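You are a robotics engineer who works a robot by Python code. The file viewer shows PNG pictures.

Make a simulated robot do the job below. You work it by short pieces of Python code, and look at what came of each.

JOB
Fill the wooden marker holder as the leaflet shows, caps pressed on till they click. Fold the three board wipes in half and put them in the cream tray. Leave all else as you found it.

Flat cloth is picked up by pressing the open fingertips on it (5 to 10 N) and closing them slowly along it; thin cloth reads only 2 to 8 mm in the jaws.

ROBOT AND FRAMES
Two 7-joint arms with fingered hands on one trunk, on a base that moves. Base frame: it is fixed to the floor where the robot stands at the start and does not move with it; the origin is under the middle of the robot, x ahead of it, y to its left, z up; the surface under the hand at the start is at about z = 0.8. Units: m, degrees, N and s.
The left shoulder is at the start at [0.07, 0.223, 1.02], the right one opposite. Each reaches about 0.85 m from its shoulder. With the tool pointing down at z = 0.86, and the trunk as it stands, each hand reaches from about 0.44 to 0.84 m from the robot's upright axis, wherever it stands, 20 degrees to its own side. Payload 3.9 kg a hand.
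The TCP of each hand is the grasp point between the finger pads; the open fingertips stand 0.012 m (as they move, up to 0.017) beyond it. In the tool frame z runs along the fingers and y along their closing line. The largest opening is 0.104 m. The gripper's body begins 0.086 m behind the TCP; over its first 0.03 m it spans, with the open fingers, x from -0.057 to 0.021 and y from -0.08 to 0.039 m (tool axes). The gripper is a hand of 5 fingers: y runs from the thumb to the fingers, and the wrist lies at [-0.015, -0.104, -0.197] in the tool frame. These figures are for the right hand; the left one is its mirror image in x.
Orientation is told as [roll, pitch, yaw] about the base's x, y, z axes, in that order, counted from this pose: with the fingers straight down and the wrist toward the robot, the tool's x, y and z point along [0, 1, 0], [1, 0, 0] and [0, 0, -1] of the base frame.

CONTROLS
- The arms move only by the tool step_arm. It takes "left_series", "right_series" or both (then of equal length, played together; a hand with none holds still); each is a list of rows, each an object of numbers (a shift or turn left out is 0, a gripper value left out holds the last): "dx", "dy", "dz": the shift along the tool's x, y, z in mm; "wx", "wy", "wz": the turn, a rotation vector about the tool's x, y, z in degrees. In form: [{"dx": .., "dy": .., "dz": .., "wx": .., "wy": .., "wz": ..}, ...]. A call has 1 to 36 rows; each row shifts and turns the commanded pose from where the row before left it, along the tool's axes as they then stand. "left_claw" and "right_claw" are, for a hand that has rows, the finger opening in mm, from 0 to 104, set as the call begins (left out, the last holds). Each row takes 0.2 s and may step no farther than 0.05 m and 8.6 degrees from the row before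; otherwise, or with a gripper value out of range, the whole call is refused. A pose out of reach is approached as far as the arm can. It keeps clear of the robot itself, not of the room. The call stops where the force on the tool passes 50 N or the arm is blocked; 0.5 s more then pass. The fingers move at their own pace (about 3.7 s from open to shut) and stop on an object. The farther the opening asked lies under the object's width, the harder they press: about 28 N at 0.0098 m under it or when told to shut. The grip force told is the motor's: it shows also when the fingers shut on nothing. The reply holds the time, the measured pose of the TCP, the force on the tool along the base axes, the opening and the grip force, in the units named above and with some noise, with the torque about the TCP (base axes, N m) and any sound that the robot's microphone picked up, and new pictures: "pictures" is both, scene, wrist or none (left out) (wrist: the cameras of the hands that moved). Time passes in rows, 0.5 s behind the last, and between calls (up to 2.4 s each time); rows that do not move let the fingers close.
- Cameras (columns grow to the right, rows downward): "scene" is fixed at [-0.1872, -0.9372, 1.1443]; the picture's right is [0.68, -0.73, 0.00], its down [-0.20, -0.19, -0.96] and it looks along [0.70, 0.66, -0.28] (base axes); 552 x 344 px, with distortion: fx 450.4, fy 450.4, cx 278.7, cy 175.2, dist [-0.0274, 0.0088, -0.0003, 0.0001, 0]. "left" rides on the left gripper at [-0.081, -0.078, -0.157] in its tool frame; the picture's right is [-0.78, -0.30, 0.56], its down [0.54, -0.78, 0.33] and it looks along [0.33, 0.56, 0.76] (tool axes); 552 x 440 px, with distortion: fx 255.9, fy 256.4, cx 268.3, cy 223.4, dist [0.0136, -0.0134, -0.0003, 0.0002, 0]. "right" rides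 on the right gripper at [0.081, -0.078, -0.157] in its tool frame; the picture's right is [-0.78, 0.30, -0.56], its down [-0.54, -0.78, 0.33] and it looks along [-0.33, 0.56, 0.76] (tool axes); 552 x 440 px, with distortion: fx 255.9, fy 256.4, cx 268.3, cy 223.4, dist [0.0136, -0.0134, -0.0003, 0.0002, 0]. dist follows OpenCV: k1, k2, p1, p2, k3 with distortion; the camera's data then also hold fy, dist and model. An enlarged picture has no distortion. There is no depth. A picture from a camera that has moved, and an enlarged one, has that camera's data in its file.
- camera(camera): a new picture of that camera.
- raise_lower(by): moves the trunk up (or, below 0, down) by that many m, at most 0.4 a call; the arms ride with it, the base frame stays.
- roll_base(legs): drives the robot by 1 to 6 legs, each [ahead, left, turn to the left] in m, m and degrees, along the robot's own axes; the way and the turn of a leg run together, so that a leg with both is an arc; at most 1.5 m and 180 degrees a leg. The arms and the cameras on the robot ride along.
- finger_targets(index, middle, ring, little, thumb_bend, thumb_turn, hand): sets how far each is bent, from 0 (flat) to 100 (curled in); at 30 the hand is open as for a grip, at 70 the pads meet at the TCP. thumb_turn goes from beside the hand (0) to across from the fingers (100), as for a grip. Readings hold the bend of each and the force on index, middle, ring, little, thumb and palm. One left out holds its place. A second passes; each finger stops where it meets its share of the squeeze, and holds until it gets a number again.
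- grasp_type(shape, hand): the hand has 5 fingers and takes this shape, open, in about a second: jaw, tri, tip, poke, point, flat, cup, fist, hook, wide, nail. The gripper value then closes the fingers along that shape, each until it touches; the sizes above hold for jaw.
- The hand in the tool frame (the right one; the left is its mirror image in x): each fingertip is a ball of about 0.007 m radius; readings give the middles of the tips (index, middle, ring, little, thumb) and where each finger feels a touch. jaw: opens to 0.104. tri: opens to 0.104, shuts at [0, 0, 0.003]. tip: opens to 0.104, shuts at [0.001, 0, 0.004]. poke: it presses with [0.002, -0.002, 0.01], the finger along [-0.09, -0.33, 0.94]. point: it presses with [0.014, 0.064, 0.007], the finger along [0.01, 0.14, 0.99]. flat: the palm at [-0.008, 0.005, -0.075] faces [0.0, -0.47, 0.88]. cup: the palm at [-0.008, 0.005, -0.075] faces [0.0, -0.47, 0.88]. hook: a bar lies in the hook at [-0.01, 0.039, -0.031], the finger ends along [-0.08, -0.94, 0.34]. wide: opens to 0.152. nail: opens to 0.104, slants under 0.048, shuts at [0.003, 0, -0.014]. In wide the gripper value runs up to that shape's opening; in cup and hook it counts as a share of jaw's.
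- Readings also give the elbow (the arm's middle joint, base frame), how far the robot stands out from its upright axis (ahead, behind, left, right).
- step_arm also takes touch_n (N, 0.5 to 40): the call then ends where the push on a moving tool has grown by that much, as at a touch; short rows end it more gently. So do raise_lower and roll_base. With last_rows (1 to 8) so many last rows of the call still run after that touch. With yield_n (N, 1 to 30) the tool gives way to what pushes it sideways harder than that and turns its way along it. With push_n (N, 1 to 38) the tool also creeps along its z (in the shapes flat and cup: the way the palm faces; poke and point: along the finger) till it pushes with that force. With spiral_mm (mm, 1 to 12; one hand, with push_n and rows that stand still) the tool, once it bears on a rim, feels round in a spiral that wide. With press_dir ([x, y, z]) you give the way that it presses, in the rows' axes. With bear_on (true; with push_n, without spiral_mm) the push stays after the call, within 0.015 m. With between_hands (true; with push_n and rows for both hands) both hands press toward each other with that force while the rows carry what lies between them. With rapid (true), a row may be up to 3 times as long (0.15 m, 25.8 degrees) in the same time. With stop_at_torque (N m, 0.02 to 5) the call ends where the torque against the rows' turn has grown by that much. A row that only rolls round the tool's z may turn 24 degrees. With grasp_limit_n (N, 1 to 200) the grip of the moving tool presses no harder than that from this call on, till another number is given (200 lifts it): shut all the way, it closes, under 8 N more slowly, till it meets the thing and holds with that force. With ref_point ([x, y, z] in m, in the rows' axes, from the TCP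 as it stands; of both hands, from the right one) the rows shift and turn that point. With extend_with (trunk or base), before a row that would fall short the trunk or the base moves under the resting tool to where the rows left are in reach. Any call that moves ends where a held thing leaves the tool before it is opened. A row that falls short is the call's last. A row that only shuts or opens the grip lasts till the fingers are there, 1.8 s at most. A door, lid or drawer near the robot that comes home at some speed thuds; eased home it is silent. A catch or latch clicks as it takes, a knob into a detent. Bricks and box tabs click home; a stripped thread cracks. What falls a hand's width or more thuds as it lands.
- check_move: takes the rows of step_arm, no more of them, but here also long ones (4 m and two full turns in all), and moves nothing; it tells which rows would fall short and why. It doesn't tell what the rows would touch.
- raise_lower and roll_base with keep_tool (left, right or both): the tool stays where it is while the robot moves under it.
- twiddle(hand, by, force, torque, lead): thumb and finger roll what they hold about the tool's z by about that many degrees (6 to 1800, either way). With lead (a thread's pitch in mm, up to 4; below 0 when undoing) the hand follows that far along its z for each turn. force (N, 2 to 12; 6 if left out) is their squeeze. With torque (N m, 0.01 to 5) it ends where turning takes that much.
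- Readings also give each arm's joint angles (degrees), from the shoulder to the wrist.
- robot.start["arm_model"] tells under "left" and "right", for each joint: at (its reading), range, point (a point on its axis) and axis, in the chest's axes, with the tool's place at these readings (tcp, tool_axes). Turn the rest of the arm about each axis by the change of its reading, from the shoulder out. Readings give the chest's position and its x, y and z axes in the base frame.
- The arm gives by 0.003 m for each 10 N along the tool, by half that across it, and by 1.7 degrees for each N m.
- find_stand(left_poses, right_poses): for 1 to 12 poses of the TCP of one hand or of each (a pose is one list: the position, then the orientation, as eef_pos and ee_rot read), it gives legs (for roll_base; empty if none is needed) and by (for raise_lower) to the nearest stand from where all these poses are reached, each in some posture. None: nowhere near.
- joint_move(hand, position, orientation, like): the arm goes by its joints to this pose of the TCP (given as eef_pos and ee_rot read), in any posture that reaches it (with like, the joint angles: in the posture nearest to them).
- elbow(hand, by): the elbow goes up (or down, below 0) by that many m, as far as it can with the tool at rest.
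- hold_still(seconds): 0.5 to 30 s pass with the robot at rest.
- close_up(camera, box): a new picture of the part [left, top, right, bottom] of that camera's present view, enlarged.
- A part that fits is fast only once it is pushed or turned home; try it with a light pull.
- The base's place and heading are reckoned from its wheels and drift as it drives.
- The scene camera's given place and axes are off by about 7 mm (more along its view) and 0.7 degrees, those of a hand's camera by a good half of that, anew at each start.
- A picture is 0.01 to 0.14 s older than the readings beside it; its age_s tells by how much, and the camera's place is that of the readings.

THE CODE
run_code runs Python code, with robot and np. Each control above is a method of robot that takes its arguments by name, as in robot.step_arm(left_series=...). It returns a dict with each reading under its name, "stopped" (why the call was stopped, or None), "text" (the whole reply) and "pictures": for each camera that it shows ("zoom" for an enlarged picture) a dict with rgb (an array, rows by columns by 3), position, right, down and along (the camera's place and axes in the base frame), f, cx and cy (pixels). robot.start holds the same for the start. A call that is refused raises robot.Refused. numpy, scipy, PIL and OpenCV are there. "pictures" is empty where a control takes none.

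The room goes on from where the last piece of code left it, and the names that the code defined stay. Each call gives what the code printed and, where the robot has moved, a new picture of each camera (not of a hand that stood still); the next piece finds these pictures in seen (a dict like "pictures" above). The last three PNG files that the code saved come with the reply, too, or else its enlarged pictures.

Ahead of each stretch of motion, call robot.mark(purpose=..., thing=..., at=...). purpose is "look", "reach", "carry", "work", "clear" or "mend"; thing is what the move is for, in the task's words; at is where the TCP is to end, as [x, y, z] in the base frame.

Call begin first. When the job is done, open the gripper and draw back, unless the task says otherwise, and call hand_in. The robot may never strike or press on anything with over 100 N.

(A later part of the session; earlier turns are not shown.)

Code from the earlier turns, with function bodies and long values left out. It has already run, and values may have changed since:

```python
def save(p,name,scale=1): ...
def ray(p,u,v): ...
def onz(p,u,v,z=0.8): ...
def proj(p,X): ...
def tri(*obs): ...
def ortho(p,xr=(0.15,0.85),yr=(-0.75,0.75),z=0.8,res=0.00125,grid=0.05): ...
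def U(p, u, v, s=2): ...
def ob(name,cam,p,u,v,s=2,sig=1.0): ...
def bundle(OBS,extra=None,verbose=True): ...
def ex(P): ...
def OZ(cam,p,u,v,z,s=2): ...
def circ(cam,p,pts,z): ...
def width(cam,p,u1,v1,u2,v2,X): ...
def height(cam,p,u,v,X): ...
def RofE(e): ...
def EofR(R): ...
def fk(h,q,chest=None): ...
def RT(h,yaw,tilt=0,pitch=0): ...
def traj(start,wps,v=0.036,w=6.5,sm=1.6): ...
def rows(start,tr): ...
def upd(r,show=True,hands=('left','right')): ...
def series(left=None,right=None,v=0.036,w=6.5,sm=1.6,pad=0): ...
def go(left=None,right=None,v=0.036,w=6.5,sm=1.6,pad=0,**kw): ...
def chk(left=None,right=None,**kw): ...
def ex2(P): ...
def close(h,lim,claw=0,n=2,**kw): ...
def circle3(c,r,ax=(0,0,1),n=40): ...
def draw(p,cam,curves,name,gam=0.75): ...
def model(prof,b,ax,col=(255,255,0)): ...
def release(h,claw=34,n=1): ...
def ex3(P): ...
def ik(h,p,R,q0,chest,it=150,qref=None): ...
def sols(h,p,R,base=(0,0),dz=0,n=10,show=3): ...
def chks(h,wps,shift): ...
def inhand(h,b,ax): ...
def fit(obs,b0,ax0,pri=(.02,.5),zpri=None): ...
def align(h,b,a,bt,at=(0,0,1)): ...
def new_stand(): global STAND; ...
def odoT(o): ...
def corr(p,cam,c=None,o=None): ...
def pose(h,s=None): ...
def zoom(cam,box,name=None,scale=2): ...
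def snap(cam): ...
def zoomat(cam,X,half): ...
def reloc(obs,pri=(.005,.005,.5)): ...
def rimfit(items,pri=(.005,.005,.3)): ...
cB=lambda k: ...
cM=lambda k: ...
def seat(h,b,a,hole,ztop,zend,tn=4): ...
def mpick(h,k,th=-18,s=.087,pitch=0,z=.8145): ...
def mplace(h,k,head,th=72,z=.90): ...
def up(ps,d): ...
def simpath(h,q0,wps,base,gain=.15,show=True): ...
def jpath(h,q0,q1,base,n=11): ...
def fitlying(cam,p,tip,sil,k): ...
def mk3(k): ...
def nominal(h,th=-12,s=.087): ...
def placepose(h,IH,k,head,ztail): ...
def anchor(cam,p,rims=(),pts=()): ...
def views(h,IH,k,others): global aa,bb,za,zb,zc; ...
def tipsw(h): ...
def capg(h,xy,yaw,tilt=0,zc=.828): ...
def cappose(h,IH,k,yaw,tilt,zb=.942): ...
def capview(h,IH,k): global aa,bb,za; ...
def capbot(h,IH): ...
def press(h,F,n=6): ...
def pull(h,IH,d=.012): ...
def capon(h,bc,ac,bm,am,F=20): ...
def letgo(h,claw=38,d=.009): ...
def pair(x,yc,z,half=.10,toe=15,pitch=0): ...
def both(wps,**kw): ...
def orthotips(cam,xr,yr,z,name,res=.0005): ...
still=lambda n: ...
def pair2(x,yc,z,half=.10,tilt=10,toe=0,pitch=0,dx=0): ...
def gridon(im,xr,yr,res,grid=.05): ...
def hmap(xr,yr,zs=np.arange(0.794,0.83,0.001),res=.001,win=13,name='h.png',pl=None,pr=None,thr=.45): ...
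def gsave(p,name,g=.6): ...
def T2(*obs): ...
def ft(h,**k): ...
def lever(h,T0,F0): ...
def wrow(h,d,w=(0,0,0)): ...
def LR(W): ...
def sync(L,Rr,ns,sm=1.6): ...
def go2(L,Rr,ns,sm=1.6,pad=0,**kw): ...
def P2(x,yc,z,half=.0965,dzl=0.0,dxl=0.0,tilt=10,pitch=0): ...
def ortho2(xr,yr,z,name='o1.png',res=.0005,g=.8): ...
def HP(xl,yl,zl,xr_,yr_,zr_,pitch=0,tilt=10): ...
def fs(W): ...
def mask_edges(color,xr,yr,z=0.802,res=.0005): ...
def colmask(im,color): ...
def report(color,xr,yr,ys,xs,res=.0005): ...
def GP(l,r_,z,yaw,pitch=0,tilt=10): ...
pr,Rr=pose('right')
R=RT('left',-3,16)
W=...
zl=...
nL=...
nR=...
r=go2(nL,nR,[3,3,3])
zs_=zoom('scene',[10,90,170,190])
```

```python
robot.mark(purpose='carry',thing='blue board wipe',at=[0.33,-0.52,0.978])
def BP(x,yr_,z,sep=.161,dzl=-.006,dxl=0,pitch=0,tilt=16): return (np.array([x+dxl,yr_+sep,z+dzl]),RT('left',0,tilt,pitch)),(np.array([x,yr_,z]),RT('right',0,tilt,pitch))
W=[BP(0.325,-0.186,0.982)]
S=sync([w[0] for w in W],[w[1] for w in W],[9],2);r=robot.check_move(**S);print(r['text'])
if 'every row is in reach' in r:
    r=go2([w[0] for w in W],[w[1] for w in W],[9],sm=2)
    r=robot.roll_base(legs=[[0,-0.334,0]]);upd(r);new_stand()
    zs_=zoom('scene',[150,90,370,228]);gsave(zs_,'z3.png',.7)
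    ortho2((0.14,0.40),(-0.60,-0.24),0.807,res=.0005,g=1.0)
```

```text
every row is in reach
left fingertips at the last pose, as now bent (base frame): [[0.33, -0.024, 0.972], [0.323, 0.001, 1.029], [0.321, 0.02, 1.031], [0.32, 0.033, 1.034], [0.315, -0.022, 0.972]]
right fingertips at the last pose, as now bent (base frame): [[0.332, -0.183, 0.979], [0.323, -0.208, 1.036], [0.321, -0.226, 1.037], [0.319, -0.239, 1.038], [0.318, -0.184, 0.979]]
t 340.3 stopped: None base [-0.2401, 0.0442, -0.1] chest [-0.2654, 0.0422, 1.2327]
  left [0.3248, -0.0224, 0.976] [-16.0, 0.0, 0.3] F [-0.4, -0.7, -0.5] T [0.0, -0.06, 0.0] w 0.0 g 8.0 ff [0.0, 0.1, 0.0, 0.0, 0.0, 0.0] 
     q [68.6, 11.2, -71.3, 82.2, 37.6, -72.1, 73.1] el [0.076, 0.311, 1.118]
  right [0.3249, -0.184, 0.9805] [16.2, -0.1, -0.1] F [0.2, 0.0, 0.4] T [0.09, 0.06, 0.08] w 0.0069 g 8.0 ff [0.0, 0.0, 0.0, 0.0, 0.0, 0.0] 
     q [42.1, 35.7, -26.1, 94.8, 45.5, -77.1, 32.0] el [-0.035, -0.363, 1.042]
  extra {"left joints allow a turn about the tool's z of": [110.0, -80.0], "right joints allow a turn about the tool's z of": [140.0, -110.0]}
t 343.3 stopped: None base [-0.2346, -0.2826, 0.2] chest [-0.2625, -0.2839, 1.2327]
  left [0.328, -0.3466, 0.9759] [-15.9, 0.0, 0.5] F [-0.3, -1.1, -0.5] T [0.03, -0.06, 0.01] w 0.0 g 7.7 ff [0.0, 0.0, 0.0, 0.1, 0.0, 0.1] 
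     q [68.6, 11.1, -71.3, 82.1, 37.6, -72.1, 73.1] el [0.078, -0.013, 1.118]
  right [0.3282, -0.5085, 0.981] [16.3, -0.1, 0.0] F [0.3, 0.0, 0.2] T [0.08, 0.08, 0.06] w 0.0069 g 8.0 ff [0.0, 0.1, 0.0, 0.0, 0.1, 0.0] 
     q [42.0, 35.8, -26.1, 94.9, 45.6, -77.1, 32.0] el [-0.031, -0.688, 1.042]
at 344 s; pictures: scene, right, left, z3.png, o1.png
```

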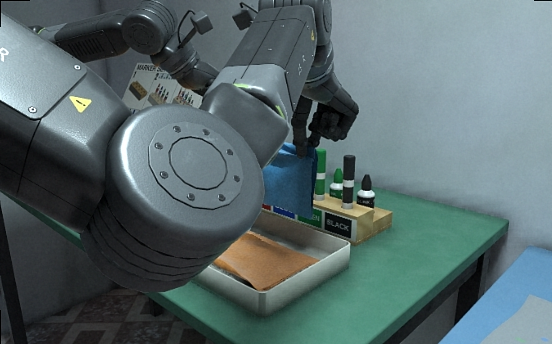

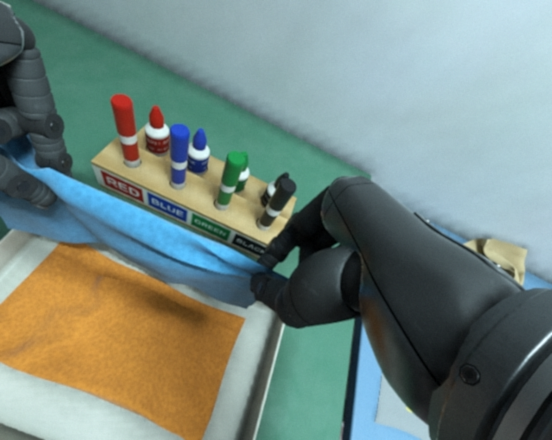

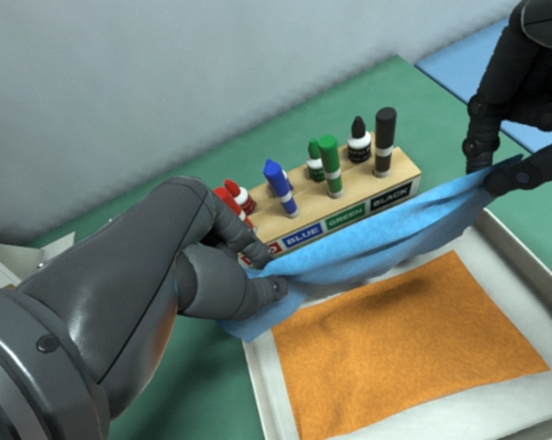

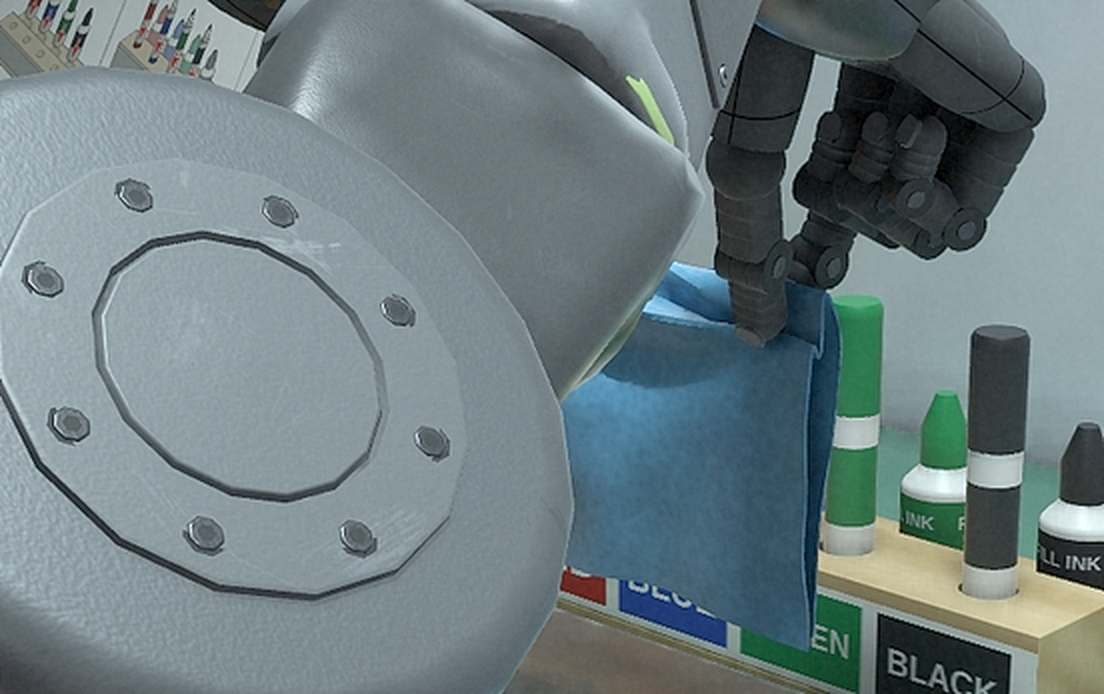

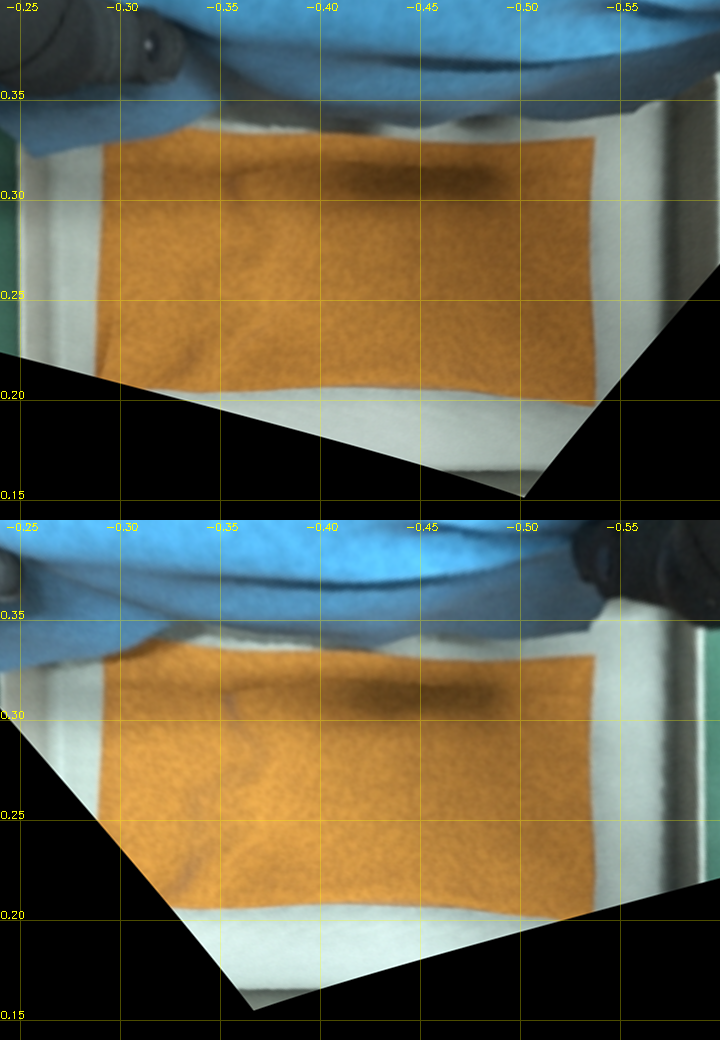

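```python
robot.mark(purpose='carry',thing='blue board wipe',at=[0.278,-0.517,0.836])
Y=-0.517
W=[BP(0.135,Y,0.975),BP(0.116,Y,0.95),BP(0.118,Y,0.924),BP(0.165,Y,0.899,dzl=-.004),BP(0.225,Y,0.869,dzl=-.002,dxl=-.003,pitch=-6),BP(0.278,Y,0.837,dzl=0,dxl=-.005,pitch=-12)]
ns=[6,2,2.5,2.5,3,3.5]
S=sync([w[0] for w in W],[w[1] for w in W],ns);r=robot.check_move(**S);print(r['text'])
if 'every row is in reach' in r:
    r=go2([w[0] for w in W[:3]],[w[1] for w in W[:3]],ns[:3])
    zs_=zoom('scene',[70,170,290,308]);gsave(zs_,'z3.png',.7)
```

```text
every row is in reach
left fingertips at the last pose, as now bent (base frame): [[0.278, -0.355, 0.833], [0.284, -0.33, 0.89], [0.284, -0.311, 0.892], [0.284, -0.298, 0.895], [0.264, -0.353, 0.835]]
right fingertips at the last pose, as now bent (base frame): [[0.286, -0.512, 0.834], [0.29, -0.538, 0.891], [0.29, -0.556, 0.893], [0.289, -0.569, 0.895], [0.273, -0.514, 0.837]]
t 348.1 stopped: None base [-0.2347, -0.2826, 0.2] chest [-0.2647, -0.2833, 1.2318]
  left [0.1181, -0.3532, 0.9183] [-16.0, -0.2, 0.1] F [-0.7, -0.4, -0.5] T [-0.02, -0.09, 0.01] w 0.0 g 7.6 ff [0.0, 0.1, 0.1, 0.0, 0.0, 0.1] 
     q [55.3, 16.1, -83.7, 119.8, 19.1, -91.9, 98.4] el [0.037, 0.014, 1.049]
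  right [0.1193, -0.5147, 0.9242] [16.0, 0.1, 0.0] F [0.3, 0.0, 0.3] T [0.06, 0.06, 0.07] w 0.0069 g 7.8 ff [0.1, 0.0, 0.1, 0.1, 0.0, 0.1] 
     q [-2.2, 53.8, -9.9, 135.0, 40.2, -69.7, 48.1] el [-0.213, -0.767, 1.035]
  extra {"left joints allow a turn about the tool's z of": [80.0, -80.0], "right joints allow a turn about the tool's z of": [50.0, -230.0]}
at 349 s; pictures: scene, right, left, z3.png
```

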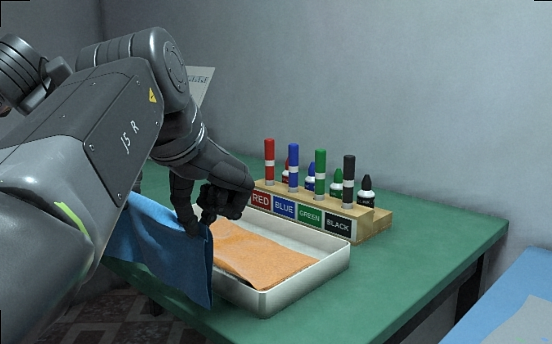

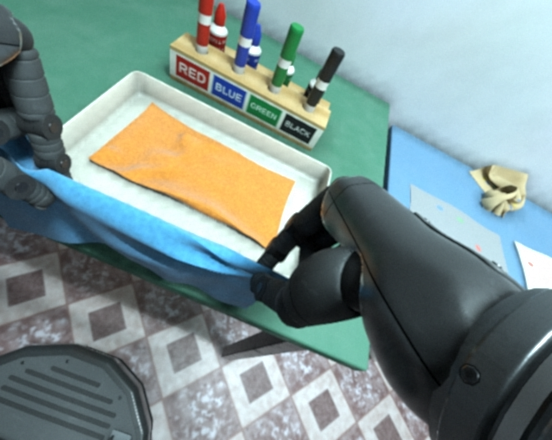

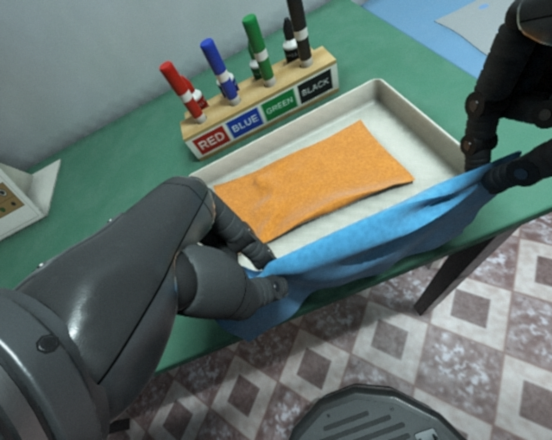

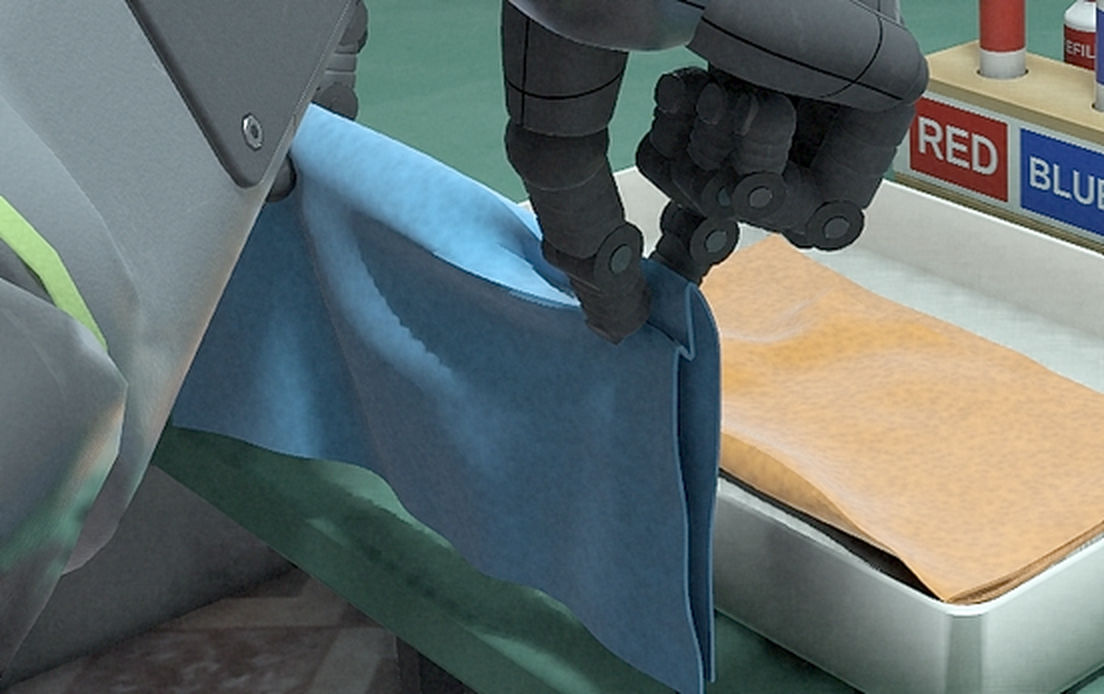

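```python
r=go2([w[0] for w in W[3:]],[w[1] for w in W[3:]],[3,3,3.5])
zs_=zoom('scene',[120,180,360,330]);gsave(zs_,'z3.png',.7)
ortho2((0.14,0.37),(-0.60,-0.24),0.812,res=.0004,g=.9)
```

```text
t 352.3 stopped: None base [-0.2347, -0.2826, 0.2] chest [-0.2631, -0.2831, 1.2322]
  left [0.2747, -0.3538, 0.8364] [-16.3, 11.6, -3.2] F [-0.3, -0.3, -0.6] T [-0.02, -0.05, -0.01] w 0.0 g 7.9 ff [0.1, 0.1, 0.0, 0.1, 0.1, 0.1] 
     q [59.6, 9.9, -78.9, 74.3, 42.4, -61.9, 70.7] el [0.056, -0.021, 1.069]
  right [0.2805, -0.5137, 0.8372] [16.4, 11.4, 3.8] F [0.3, 0.0, 0.2] T [0.04, 0.06, 0.04] w 0.0069 g 7.7 ff [0.0, 0.0, 0.0, 0.1, 0.0, 0.0] 
     q [31.3, 34.6, -28.6, 85.8, 48.2, -70.3, 23.6] el [-0.068, -0.682, 1.005]
  extra {"left joints allow a turn about the tool's z of": [90.0, -70.0], "right joints allow a turn about the tool's z of": [130.0, -90.0]}
at 352 s; pictures: scene, right, left, z3.png, o1.png
```

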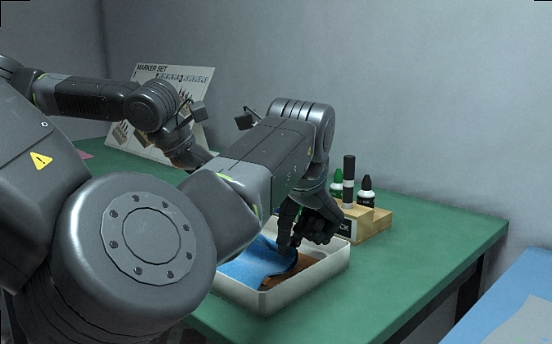

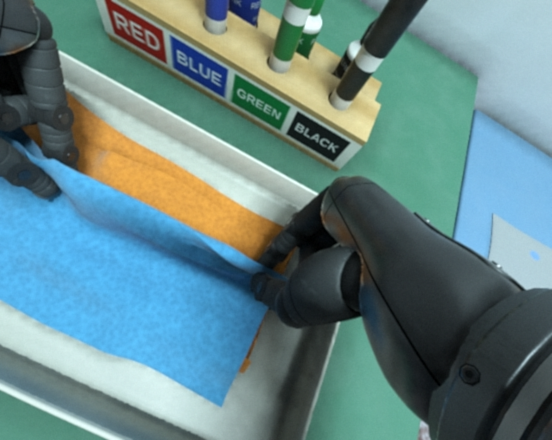

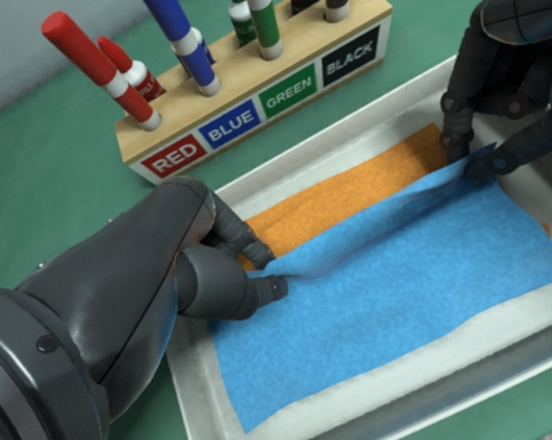

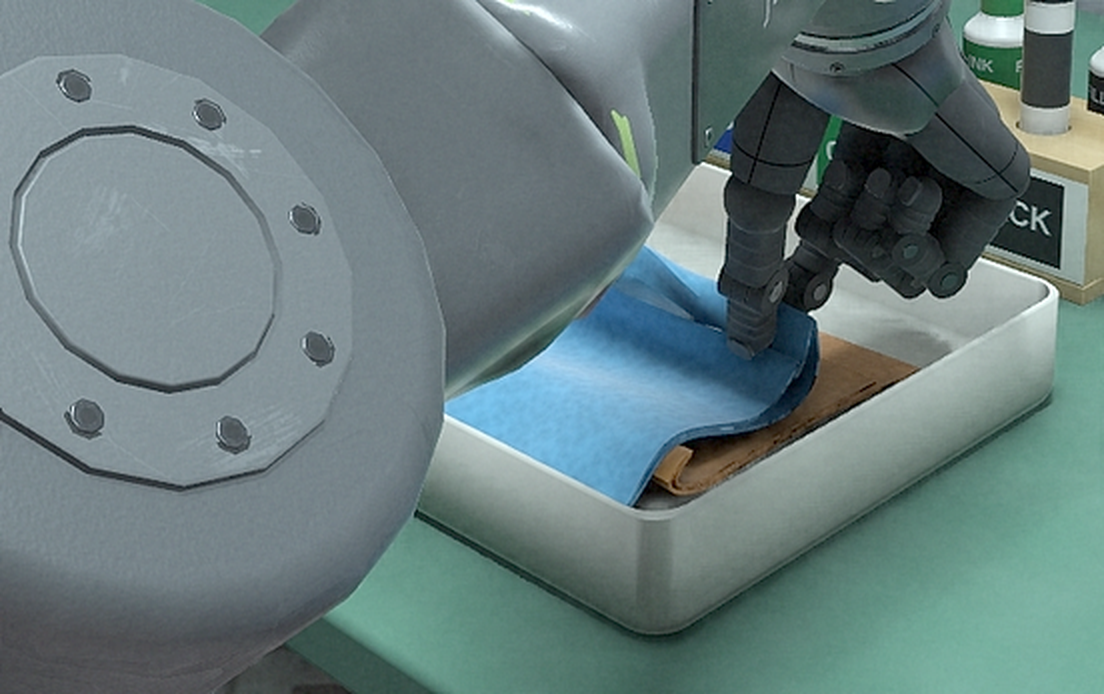

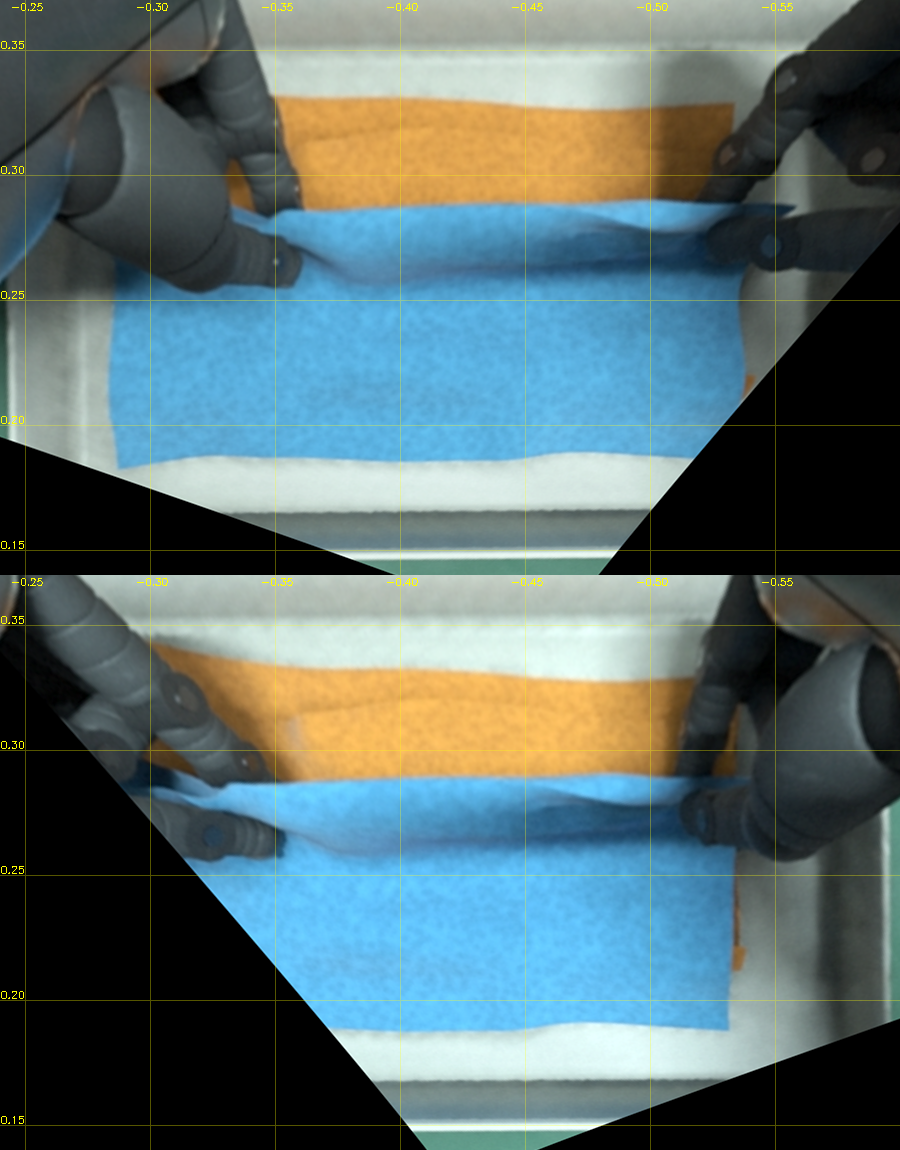

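```python
zs_=zoom('scene',[225,250,305,300]);gsave(zs_,'z3.png',.6)
p=zoom('right',[160,290,320,418]);gsave(p,'z2.png',.7)
p=zoom('left',[160,290,340,434]);gsave(p,'z1.png',.7)
```

```text
at 352 s; pictures: z3.png, z2.png, z1.png
```

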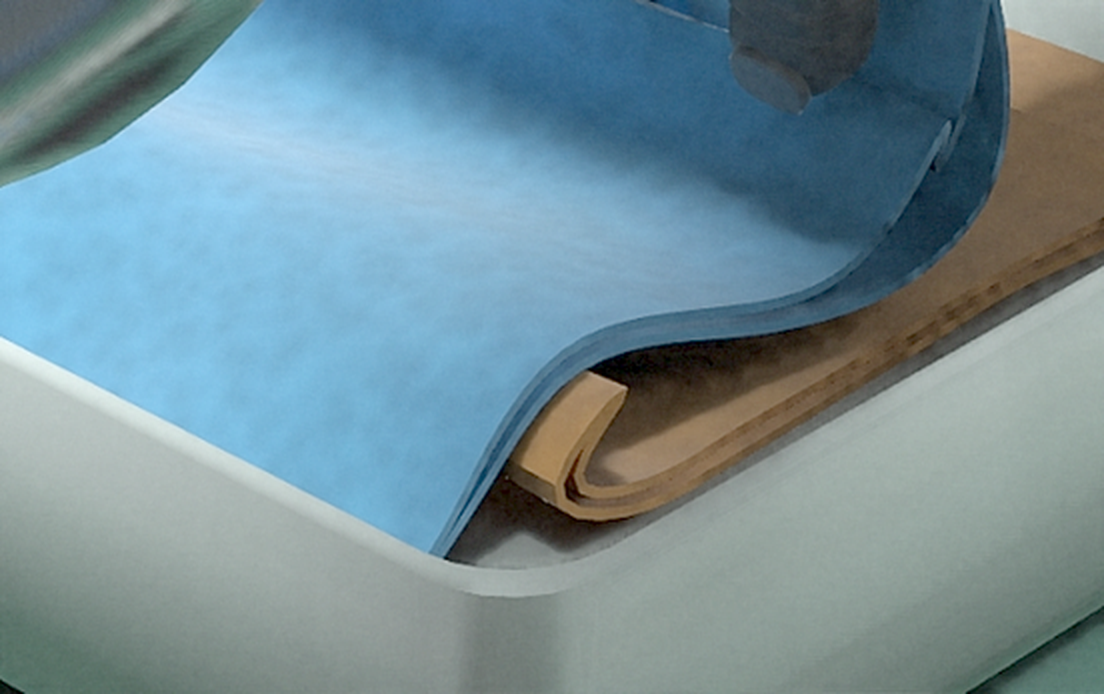

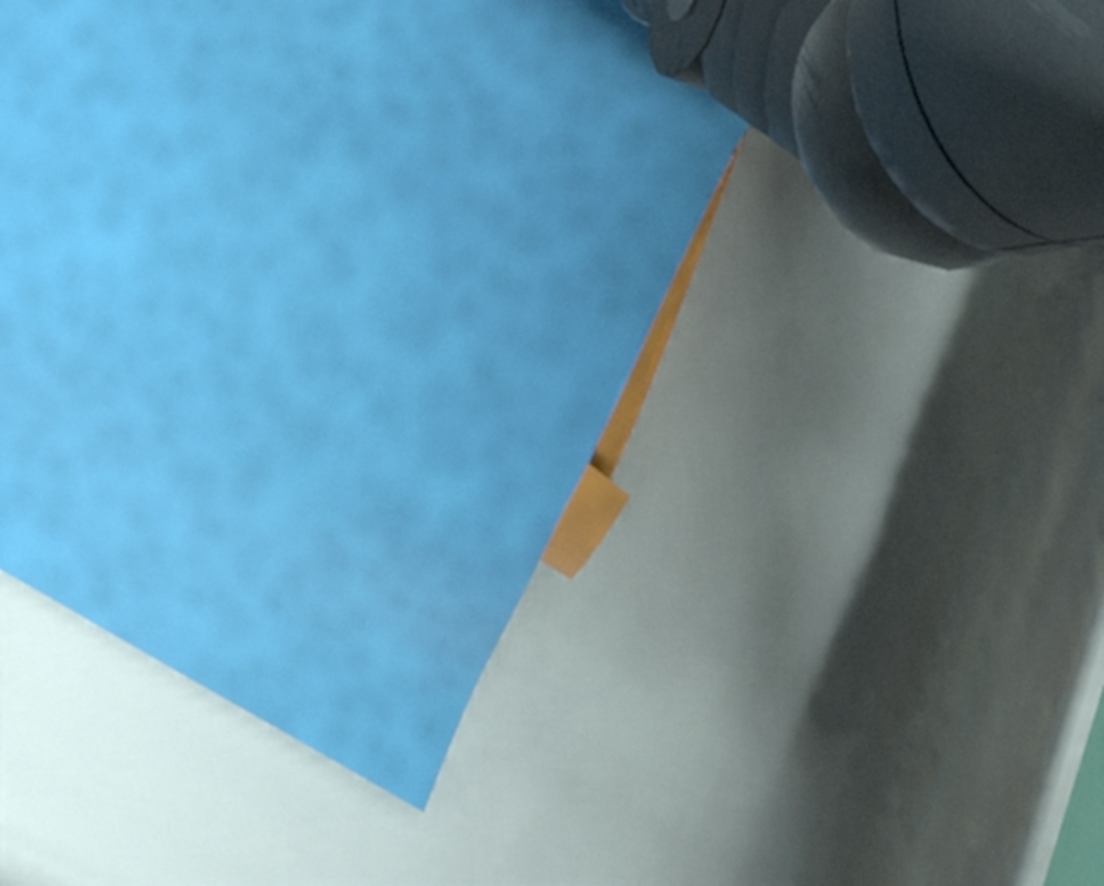

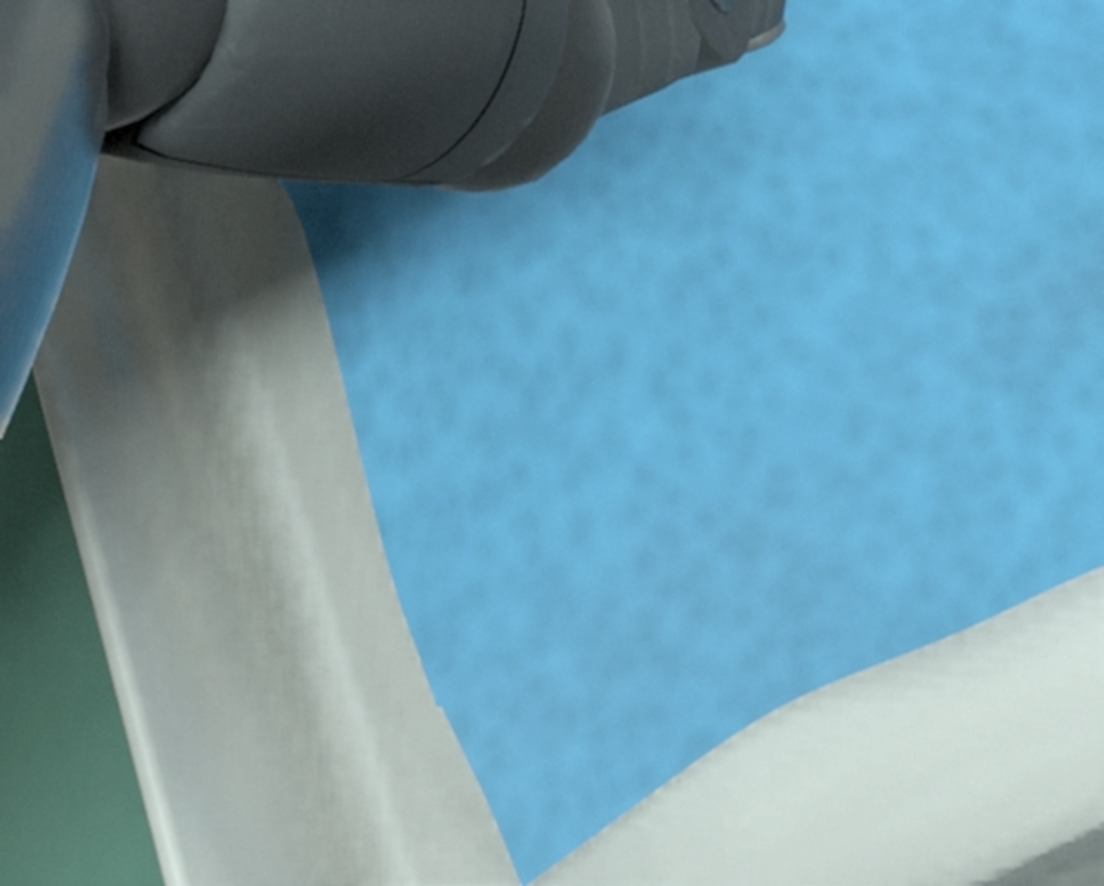

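```python
robot.mark(purpose='mend',thing='blue board wipe',at=[0.195,-0.517,0.897])
W=[BP(0.24,Y,0.862,dzl=-.002,dxl=-.003,pitch=-6),BP(0.193,Y,0.897,dzl=-.004)]
r=go2([w[0] for w in W],[w[1] for w in W],[3,3])
zs_=zoom('scene',[190,230,330,317]);gsave(zs_,'z3.png',.6)
ortho2((0.14,0.37),(-0.60,-0.24),0.807,res=.0005,g=.9)
```

```text
t 354.5 stopped: None base [-0.2347, -0.2826, 0.3] chest [-0.2639, -0.2832, 1.2323]
  left [0.1938, -0.3533, 0.8928] [-16.0, 0.2, 0.4] F [-0.5, -0.4, -0.6] T [-0.03, -0.09, -0.01] w 0.0 g 7.9 ff [0.0, 0.0, 0.0, 0.0, 0.0, 0.1] 
     q [56.8, 16.3, -81.6, 105.0, 22.2, -79.0, 91.8] el [0.042, 0.015, 1.057]
  right [0.1948, -0.5145, 0.8974] [15.9, 0.1, 0.2] F [0.2, -0.2, 0.1] T [0.1, 0.05, 0.07] w 0.0069 g 8.1 ff [0.0, 0.0, 0.0, 0.0, 0.0, 0.0] 
     q [11.9, 46.4, -19.0, 118.7, 40.0, -68.2, 40.5] el [-0.16, -0.737, 1.01]
  extra {"left joints allow a turn about the tool's z of": [60.0, -100.0], "right joints allow a turn about the tool's z of": [60.0, -210.0]}
at 355 s; pictures: scene, right, left, z3.png, o1.png
```

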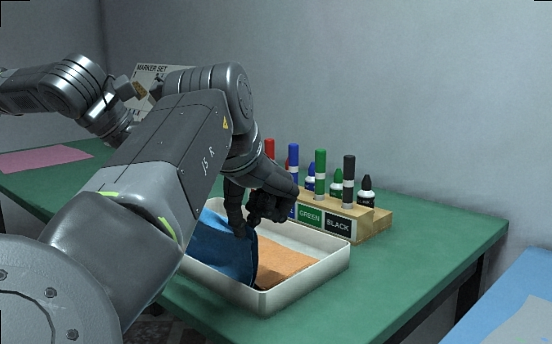

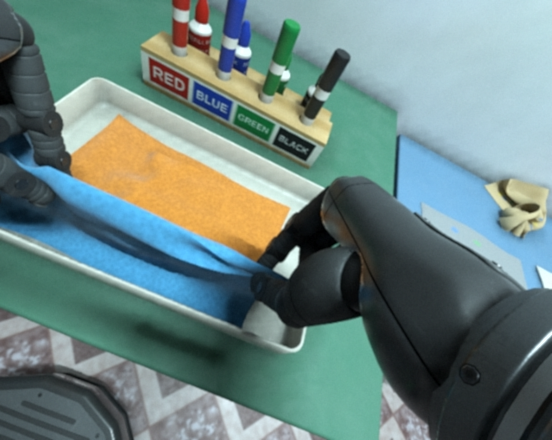

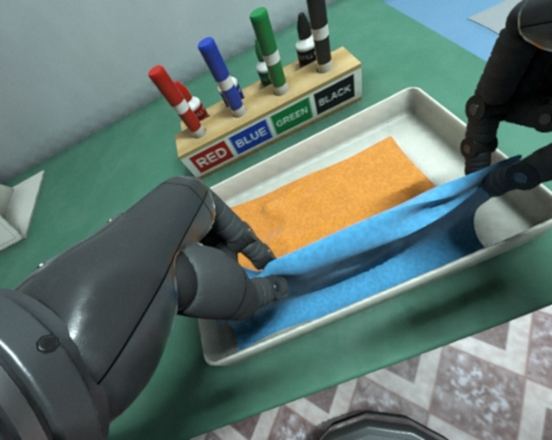

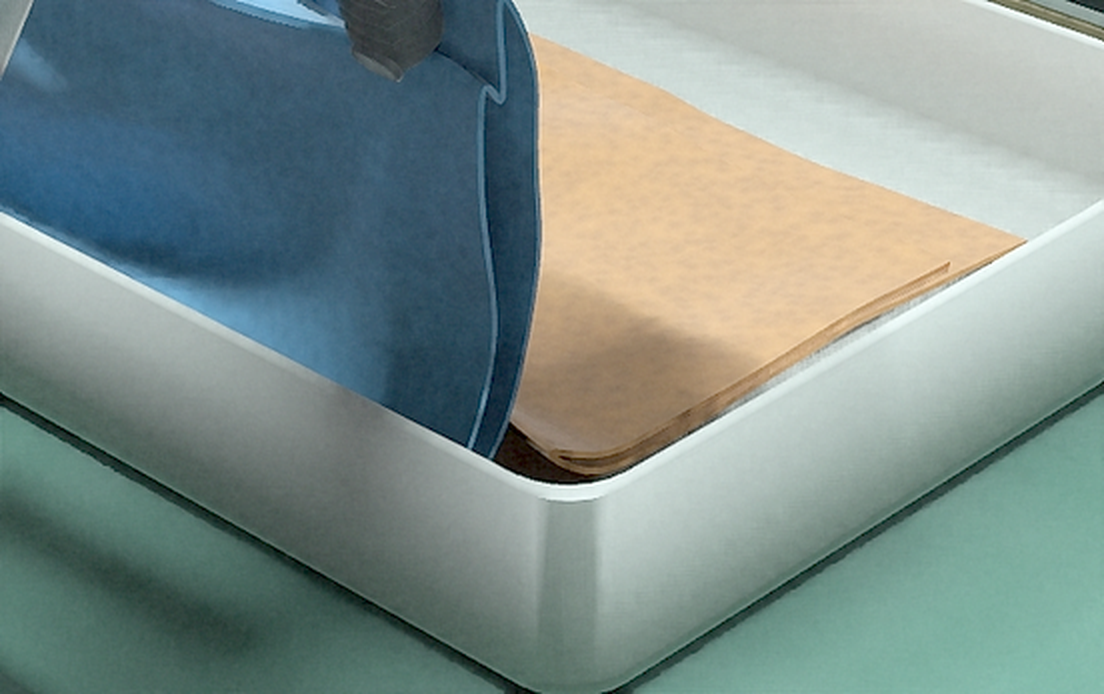

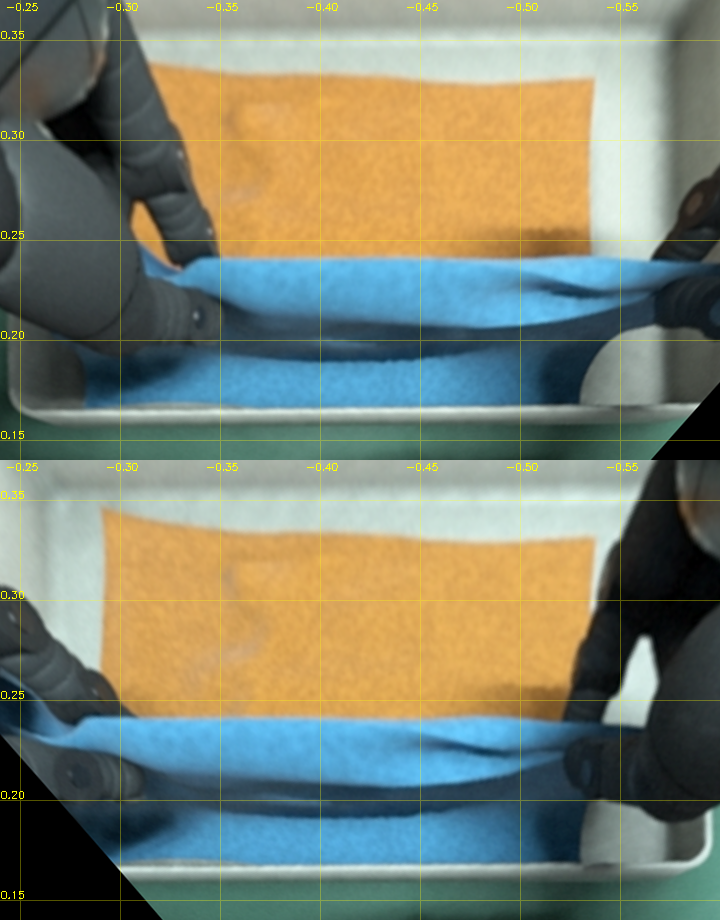

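```python
robot.mark(purpose='carry',thing='blue board wipe',at=[0.253,-0.517,0.836])
W=[BP(0.219,Y,0.867,dzl=-.003,dxl=-.002,pitch=-5),BP(0.253,Y,0.836,dzl=0,dxl=-.005,pitch=-12)]
r=go2([w[0] for w in W],[w[1] for w in W],[3,3.5])
zs_=zoom('scene',[190,230,330,317]);gsave(zs_,'z2.png',.6)
robot.mark(purpose='clear',thing='blue board wipe',at=[0.29,-0.517,0.89])
r=robot.step_arm(left_series=still(3),right_series=still(3),left_claw=28,right_claw=28);upd(r)
zs_=zoom('scene',[190,230,330,317]);gsave(zs_,'z3.png',.6)
ortho2((0.14,0.37),(-0.60,-0.24),0.812,res=.0005,g=.9)
```

```text
t 357.1 stopped: None base [-0.2347, -0.2826, 0.2] chest [-0.2634, -0.2831, 1.2331]
  left [0.2495, -0.3546, 0.8364] [-16.4, 11.1, -3.5] F [-0.2, -0.5, -0.6] T [-0.03, -0.04, 0.0] w 0.0 g 7.7 ff [0.0, 0.0, 0.1, 0.0, 0.0, 0.1] 
     q [58.2, 12.0, -80.0, 80.9, 39.4, -63.9, 74.9] el [0.051, -0.009, 1.063]
  right [0.255, -0.5151, 0.8358] [16.5, 11.3, 3.4] F [0.3, -0.1, 0.1] T [0.06, 0.05, 0.04] w 0.0069 g 8.2 ff [0.1, 0.0, 0.1, 0.1, 0.1, 0.1] 
     q [26.9, 37.2, -27.6, 92.0, 47.8, -70.2, 26.6] el [-0.089, -0.695, 1.002]
  extra {"left joints allow a turn about the tool's z of": [100.0, -80.0], "right joints allow a turn about the tool's z of": [140.0, -100.0]}
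t 359.4 stopped: None base [-0.2347, -0.2826, 0.2] chest [-0.2633, -0.2831, 1.2331]
  left [0.2497, -0.3547, 0.8362] [-16.3, 11.1, -3.5] F [-0.2, 0.1, -0.7] T [-0.05, -0.04, -0.01] w 0.0294 g 0.1 ff [0.0, 0.1, 0.0, 0.1, 0.0, 0.0] 
     q [58.2, 11.9, -80.0, 80.8, 39.4, -63.9, 74.9] el [0.051, -0.009, 1.063]
  right [0.2546, -0.5155, 0.8363] [16.4, 11.3, 3.4] F [0.3, -0.7, 0.7] T [0.03, 0.06, 0.05] w 0.0297 g 0.0 ff [0.0, 0.1, 0.0, 0.1, 0.0, 0.1] 
     q [26.8, 37.3, -27.5, 92.2, 47.8, -70.3, 26.7] el [-0.09, -0.695, 1.003]
  extra {'left_mean force': [-0.23, -0.07, -0.62], 'right_mean force': [0.3, -0.54, 0.14], "left joints allow a turn about the tool's z of": [100.0, -80.0], "right joints allow a turn about the tool's z of": [140.0, -100.0]}
at 359 s; pictures: scene, right, left, z2.png, z3.png, o1.png
```

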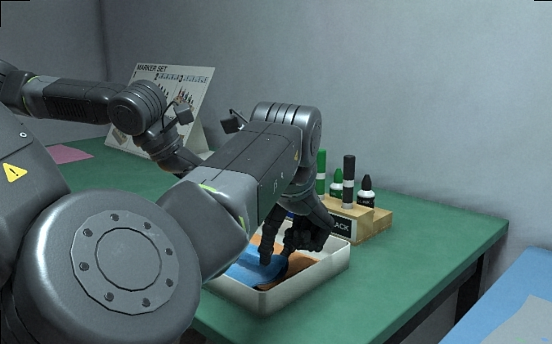

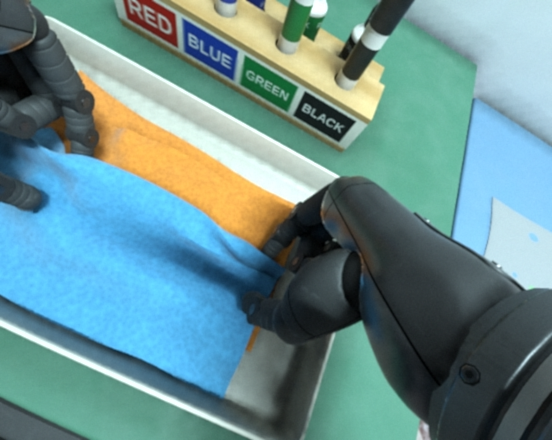

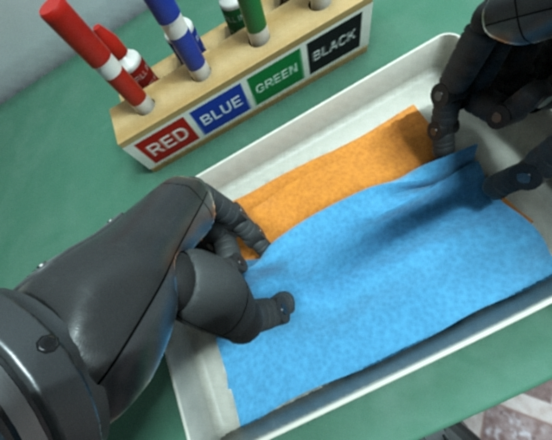

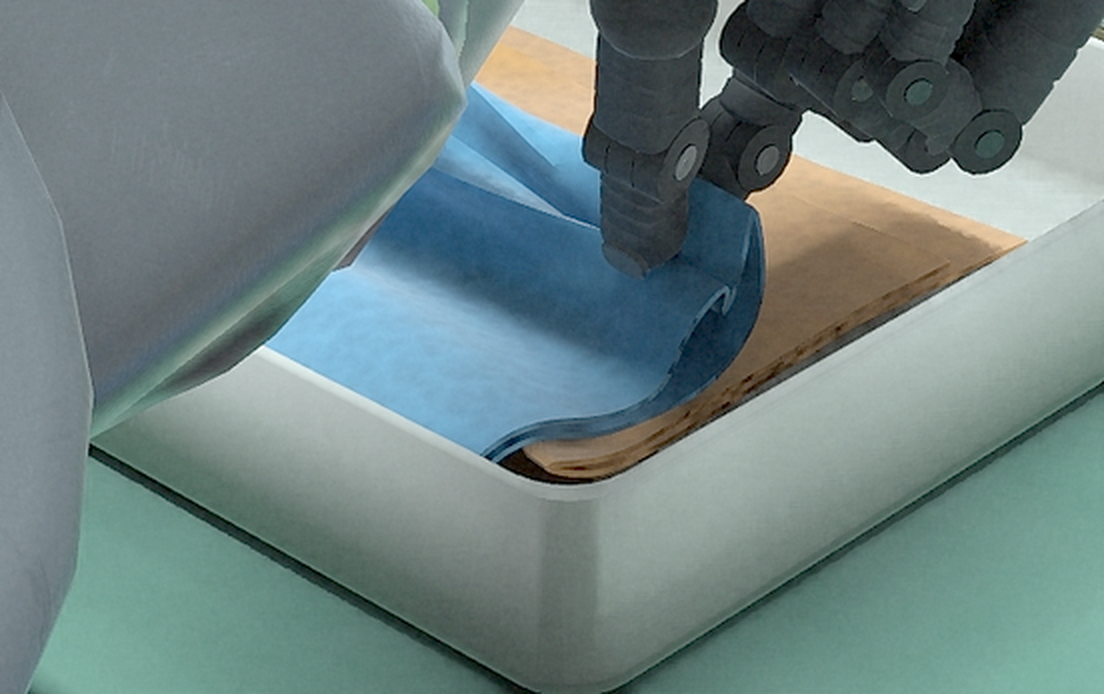

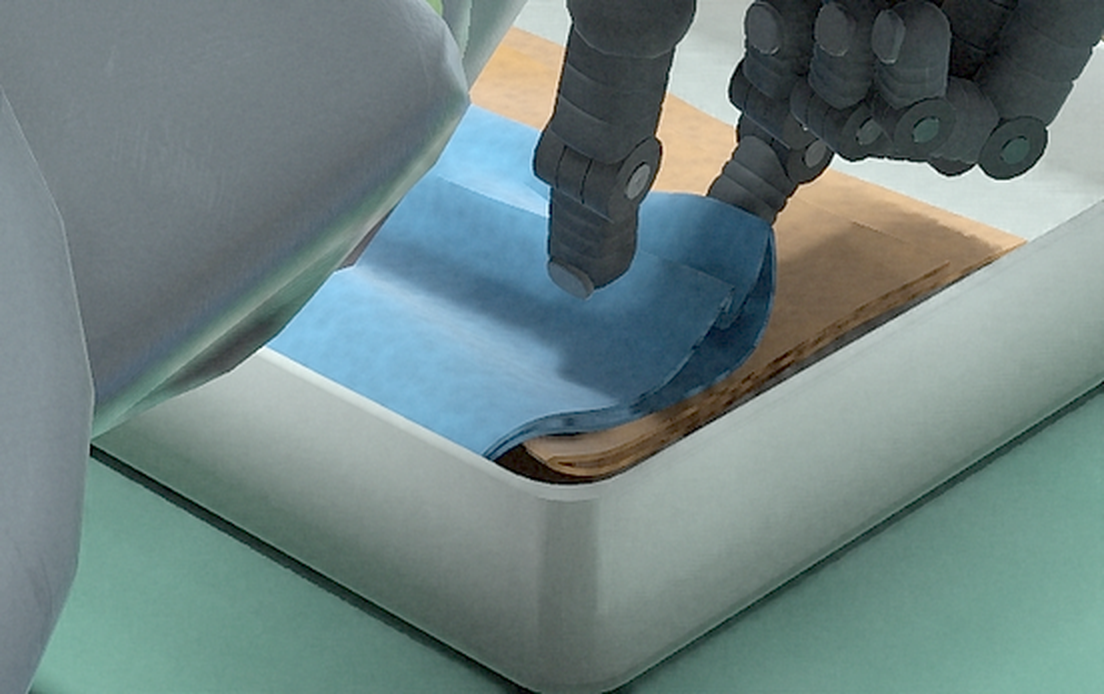

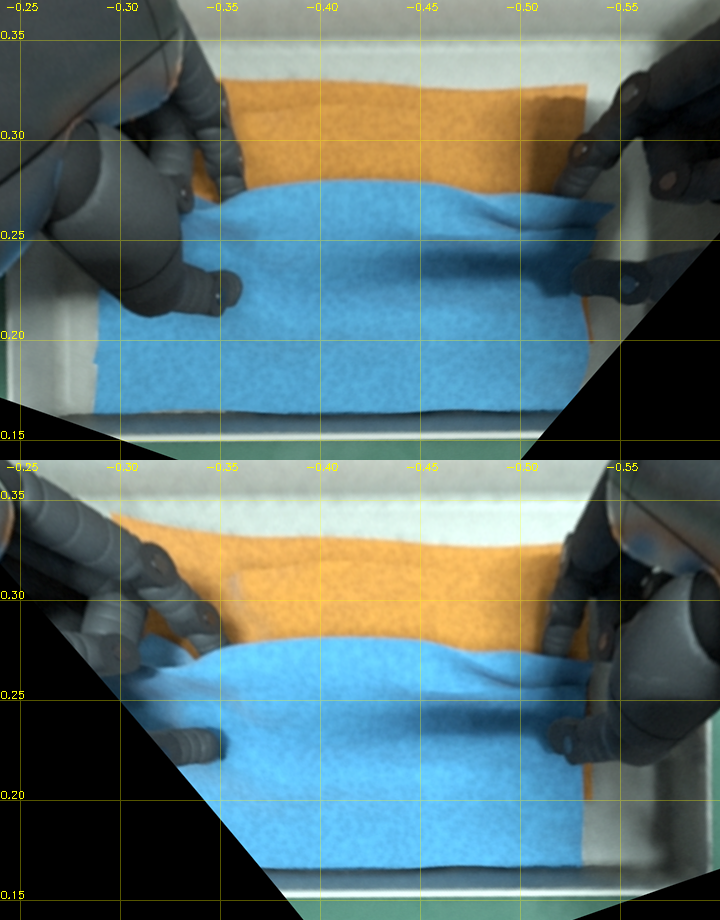

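```python
W=[BP(0.282,Y,0.839,dzl=0,dxl=-.003,pitch=-5),BP(0.298,Y,0.852,dzl=0,pitch=0),BP(0.29,Y,0.895,dzl=0)]
r=go2([w[0] for w in W],[w[1] for w in W],[2.5,1.5,2],sm=1.2)
zs_=zoom('scene',[170,215,330,315]);gsave(zs_,'z3.png',.7)
ortho2((0.14,0.37),(-0.60,-0.24),0.812,res=.0004,g=1.0)
```

```text
t 361.5 stopped: None base [-0.2347, -0.2826, 0.2] chest [-0.263, -0.2831, 1.2324]
  left [0.2918, -0.3531, 0.8948] [-16.1, 0.7, 0.2] F [-0.3, -0.3, -0.5] T [0.02, -0.06, 0.01] w 0.0294 g 0.1 ff [0.0, 0.0, 0.0, 0.0, 0.0, 0.0] 
     q [62.4, 12.3, -78.9, 84.5, 31.1, -66.6, 80.9] el [0.062, -0.007, 1.084]
  right [0.2914, -0.5145, 0.8941] [15.8, 0.4, 0.1] F [0.3, -0.4, 0.1] T [0.04, 0.06, 0.05] w 0.0297 g 0.1 ff [0.0, 0.0, 0.0, 0.0, 0.1, 0.1] 
     q [28.5, 37.4, -24.9, 97.8, 41.8, -67.8, 31.2] el [-0.083, -0.696, 1.007]
  extra {"left joints allow a turn about the tool's z of": [50.0, -90.0], "right joints allow a turn about the tool's z of": [170.0, -130.0]}
at 362 s; pictures: scene, right, left, z3.png, o1.png
```

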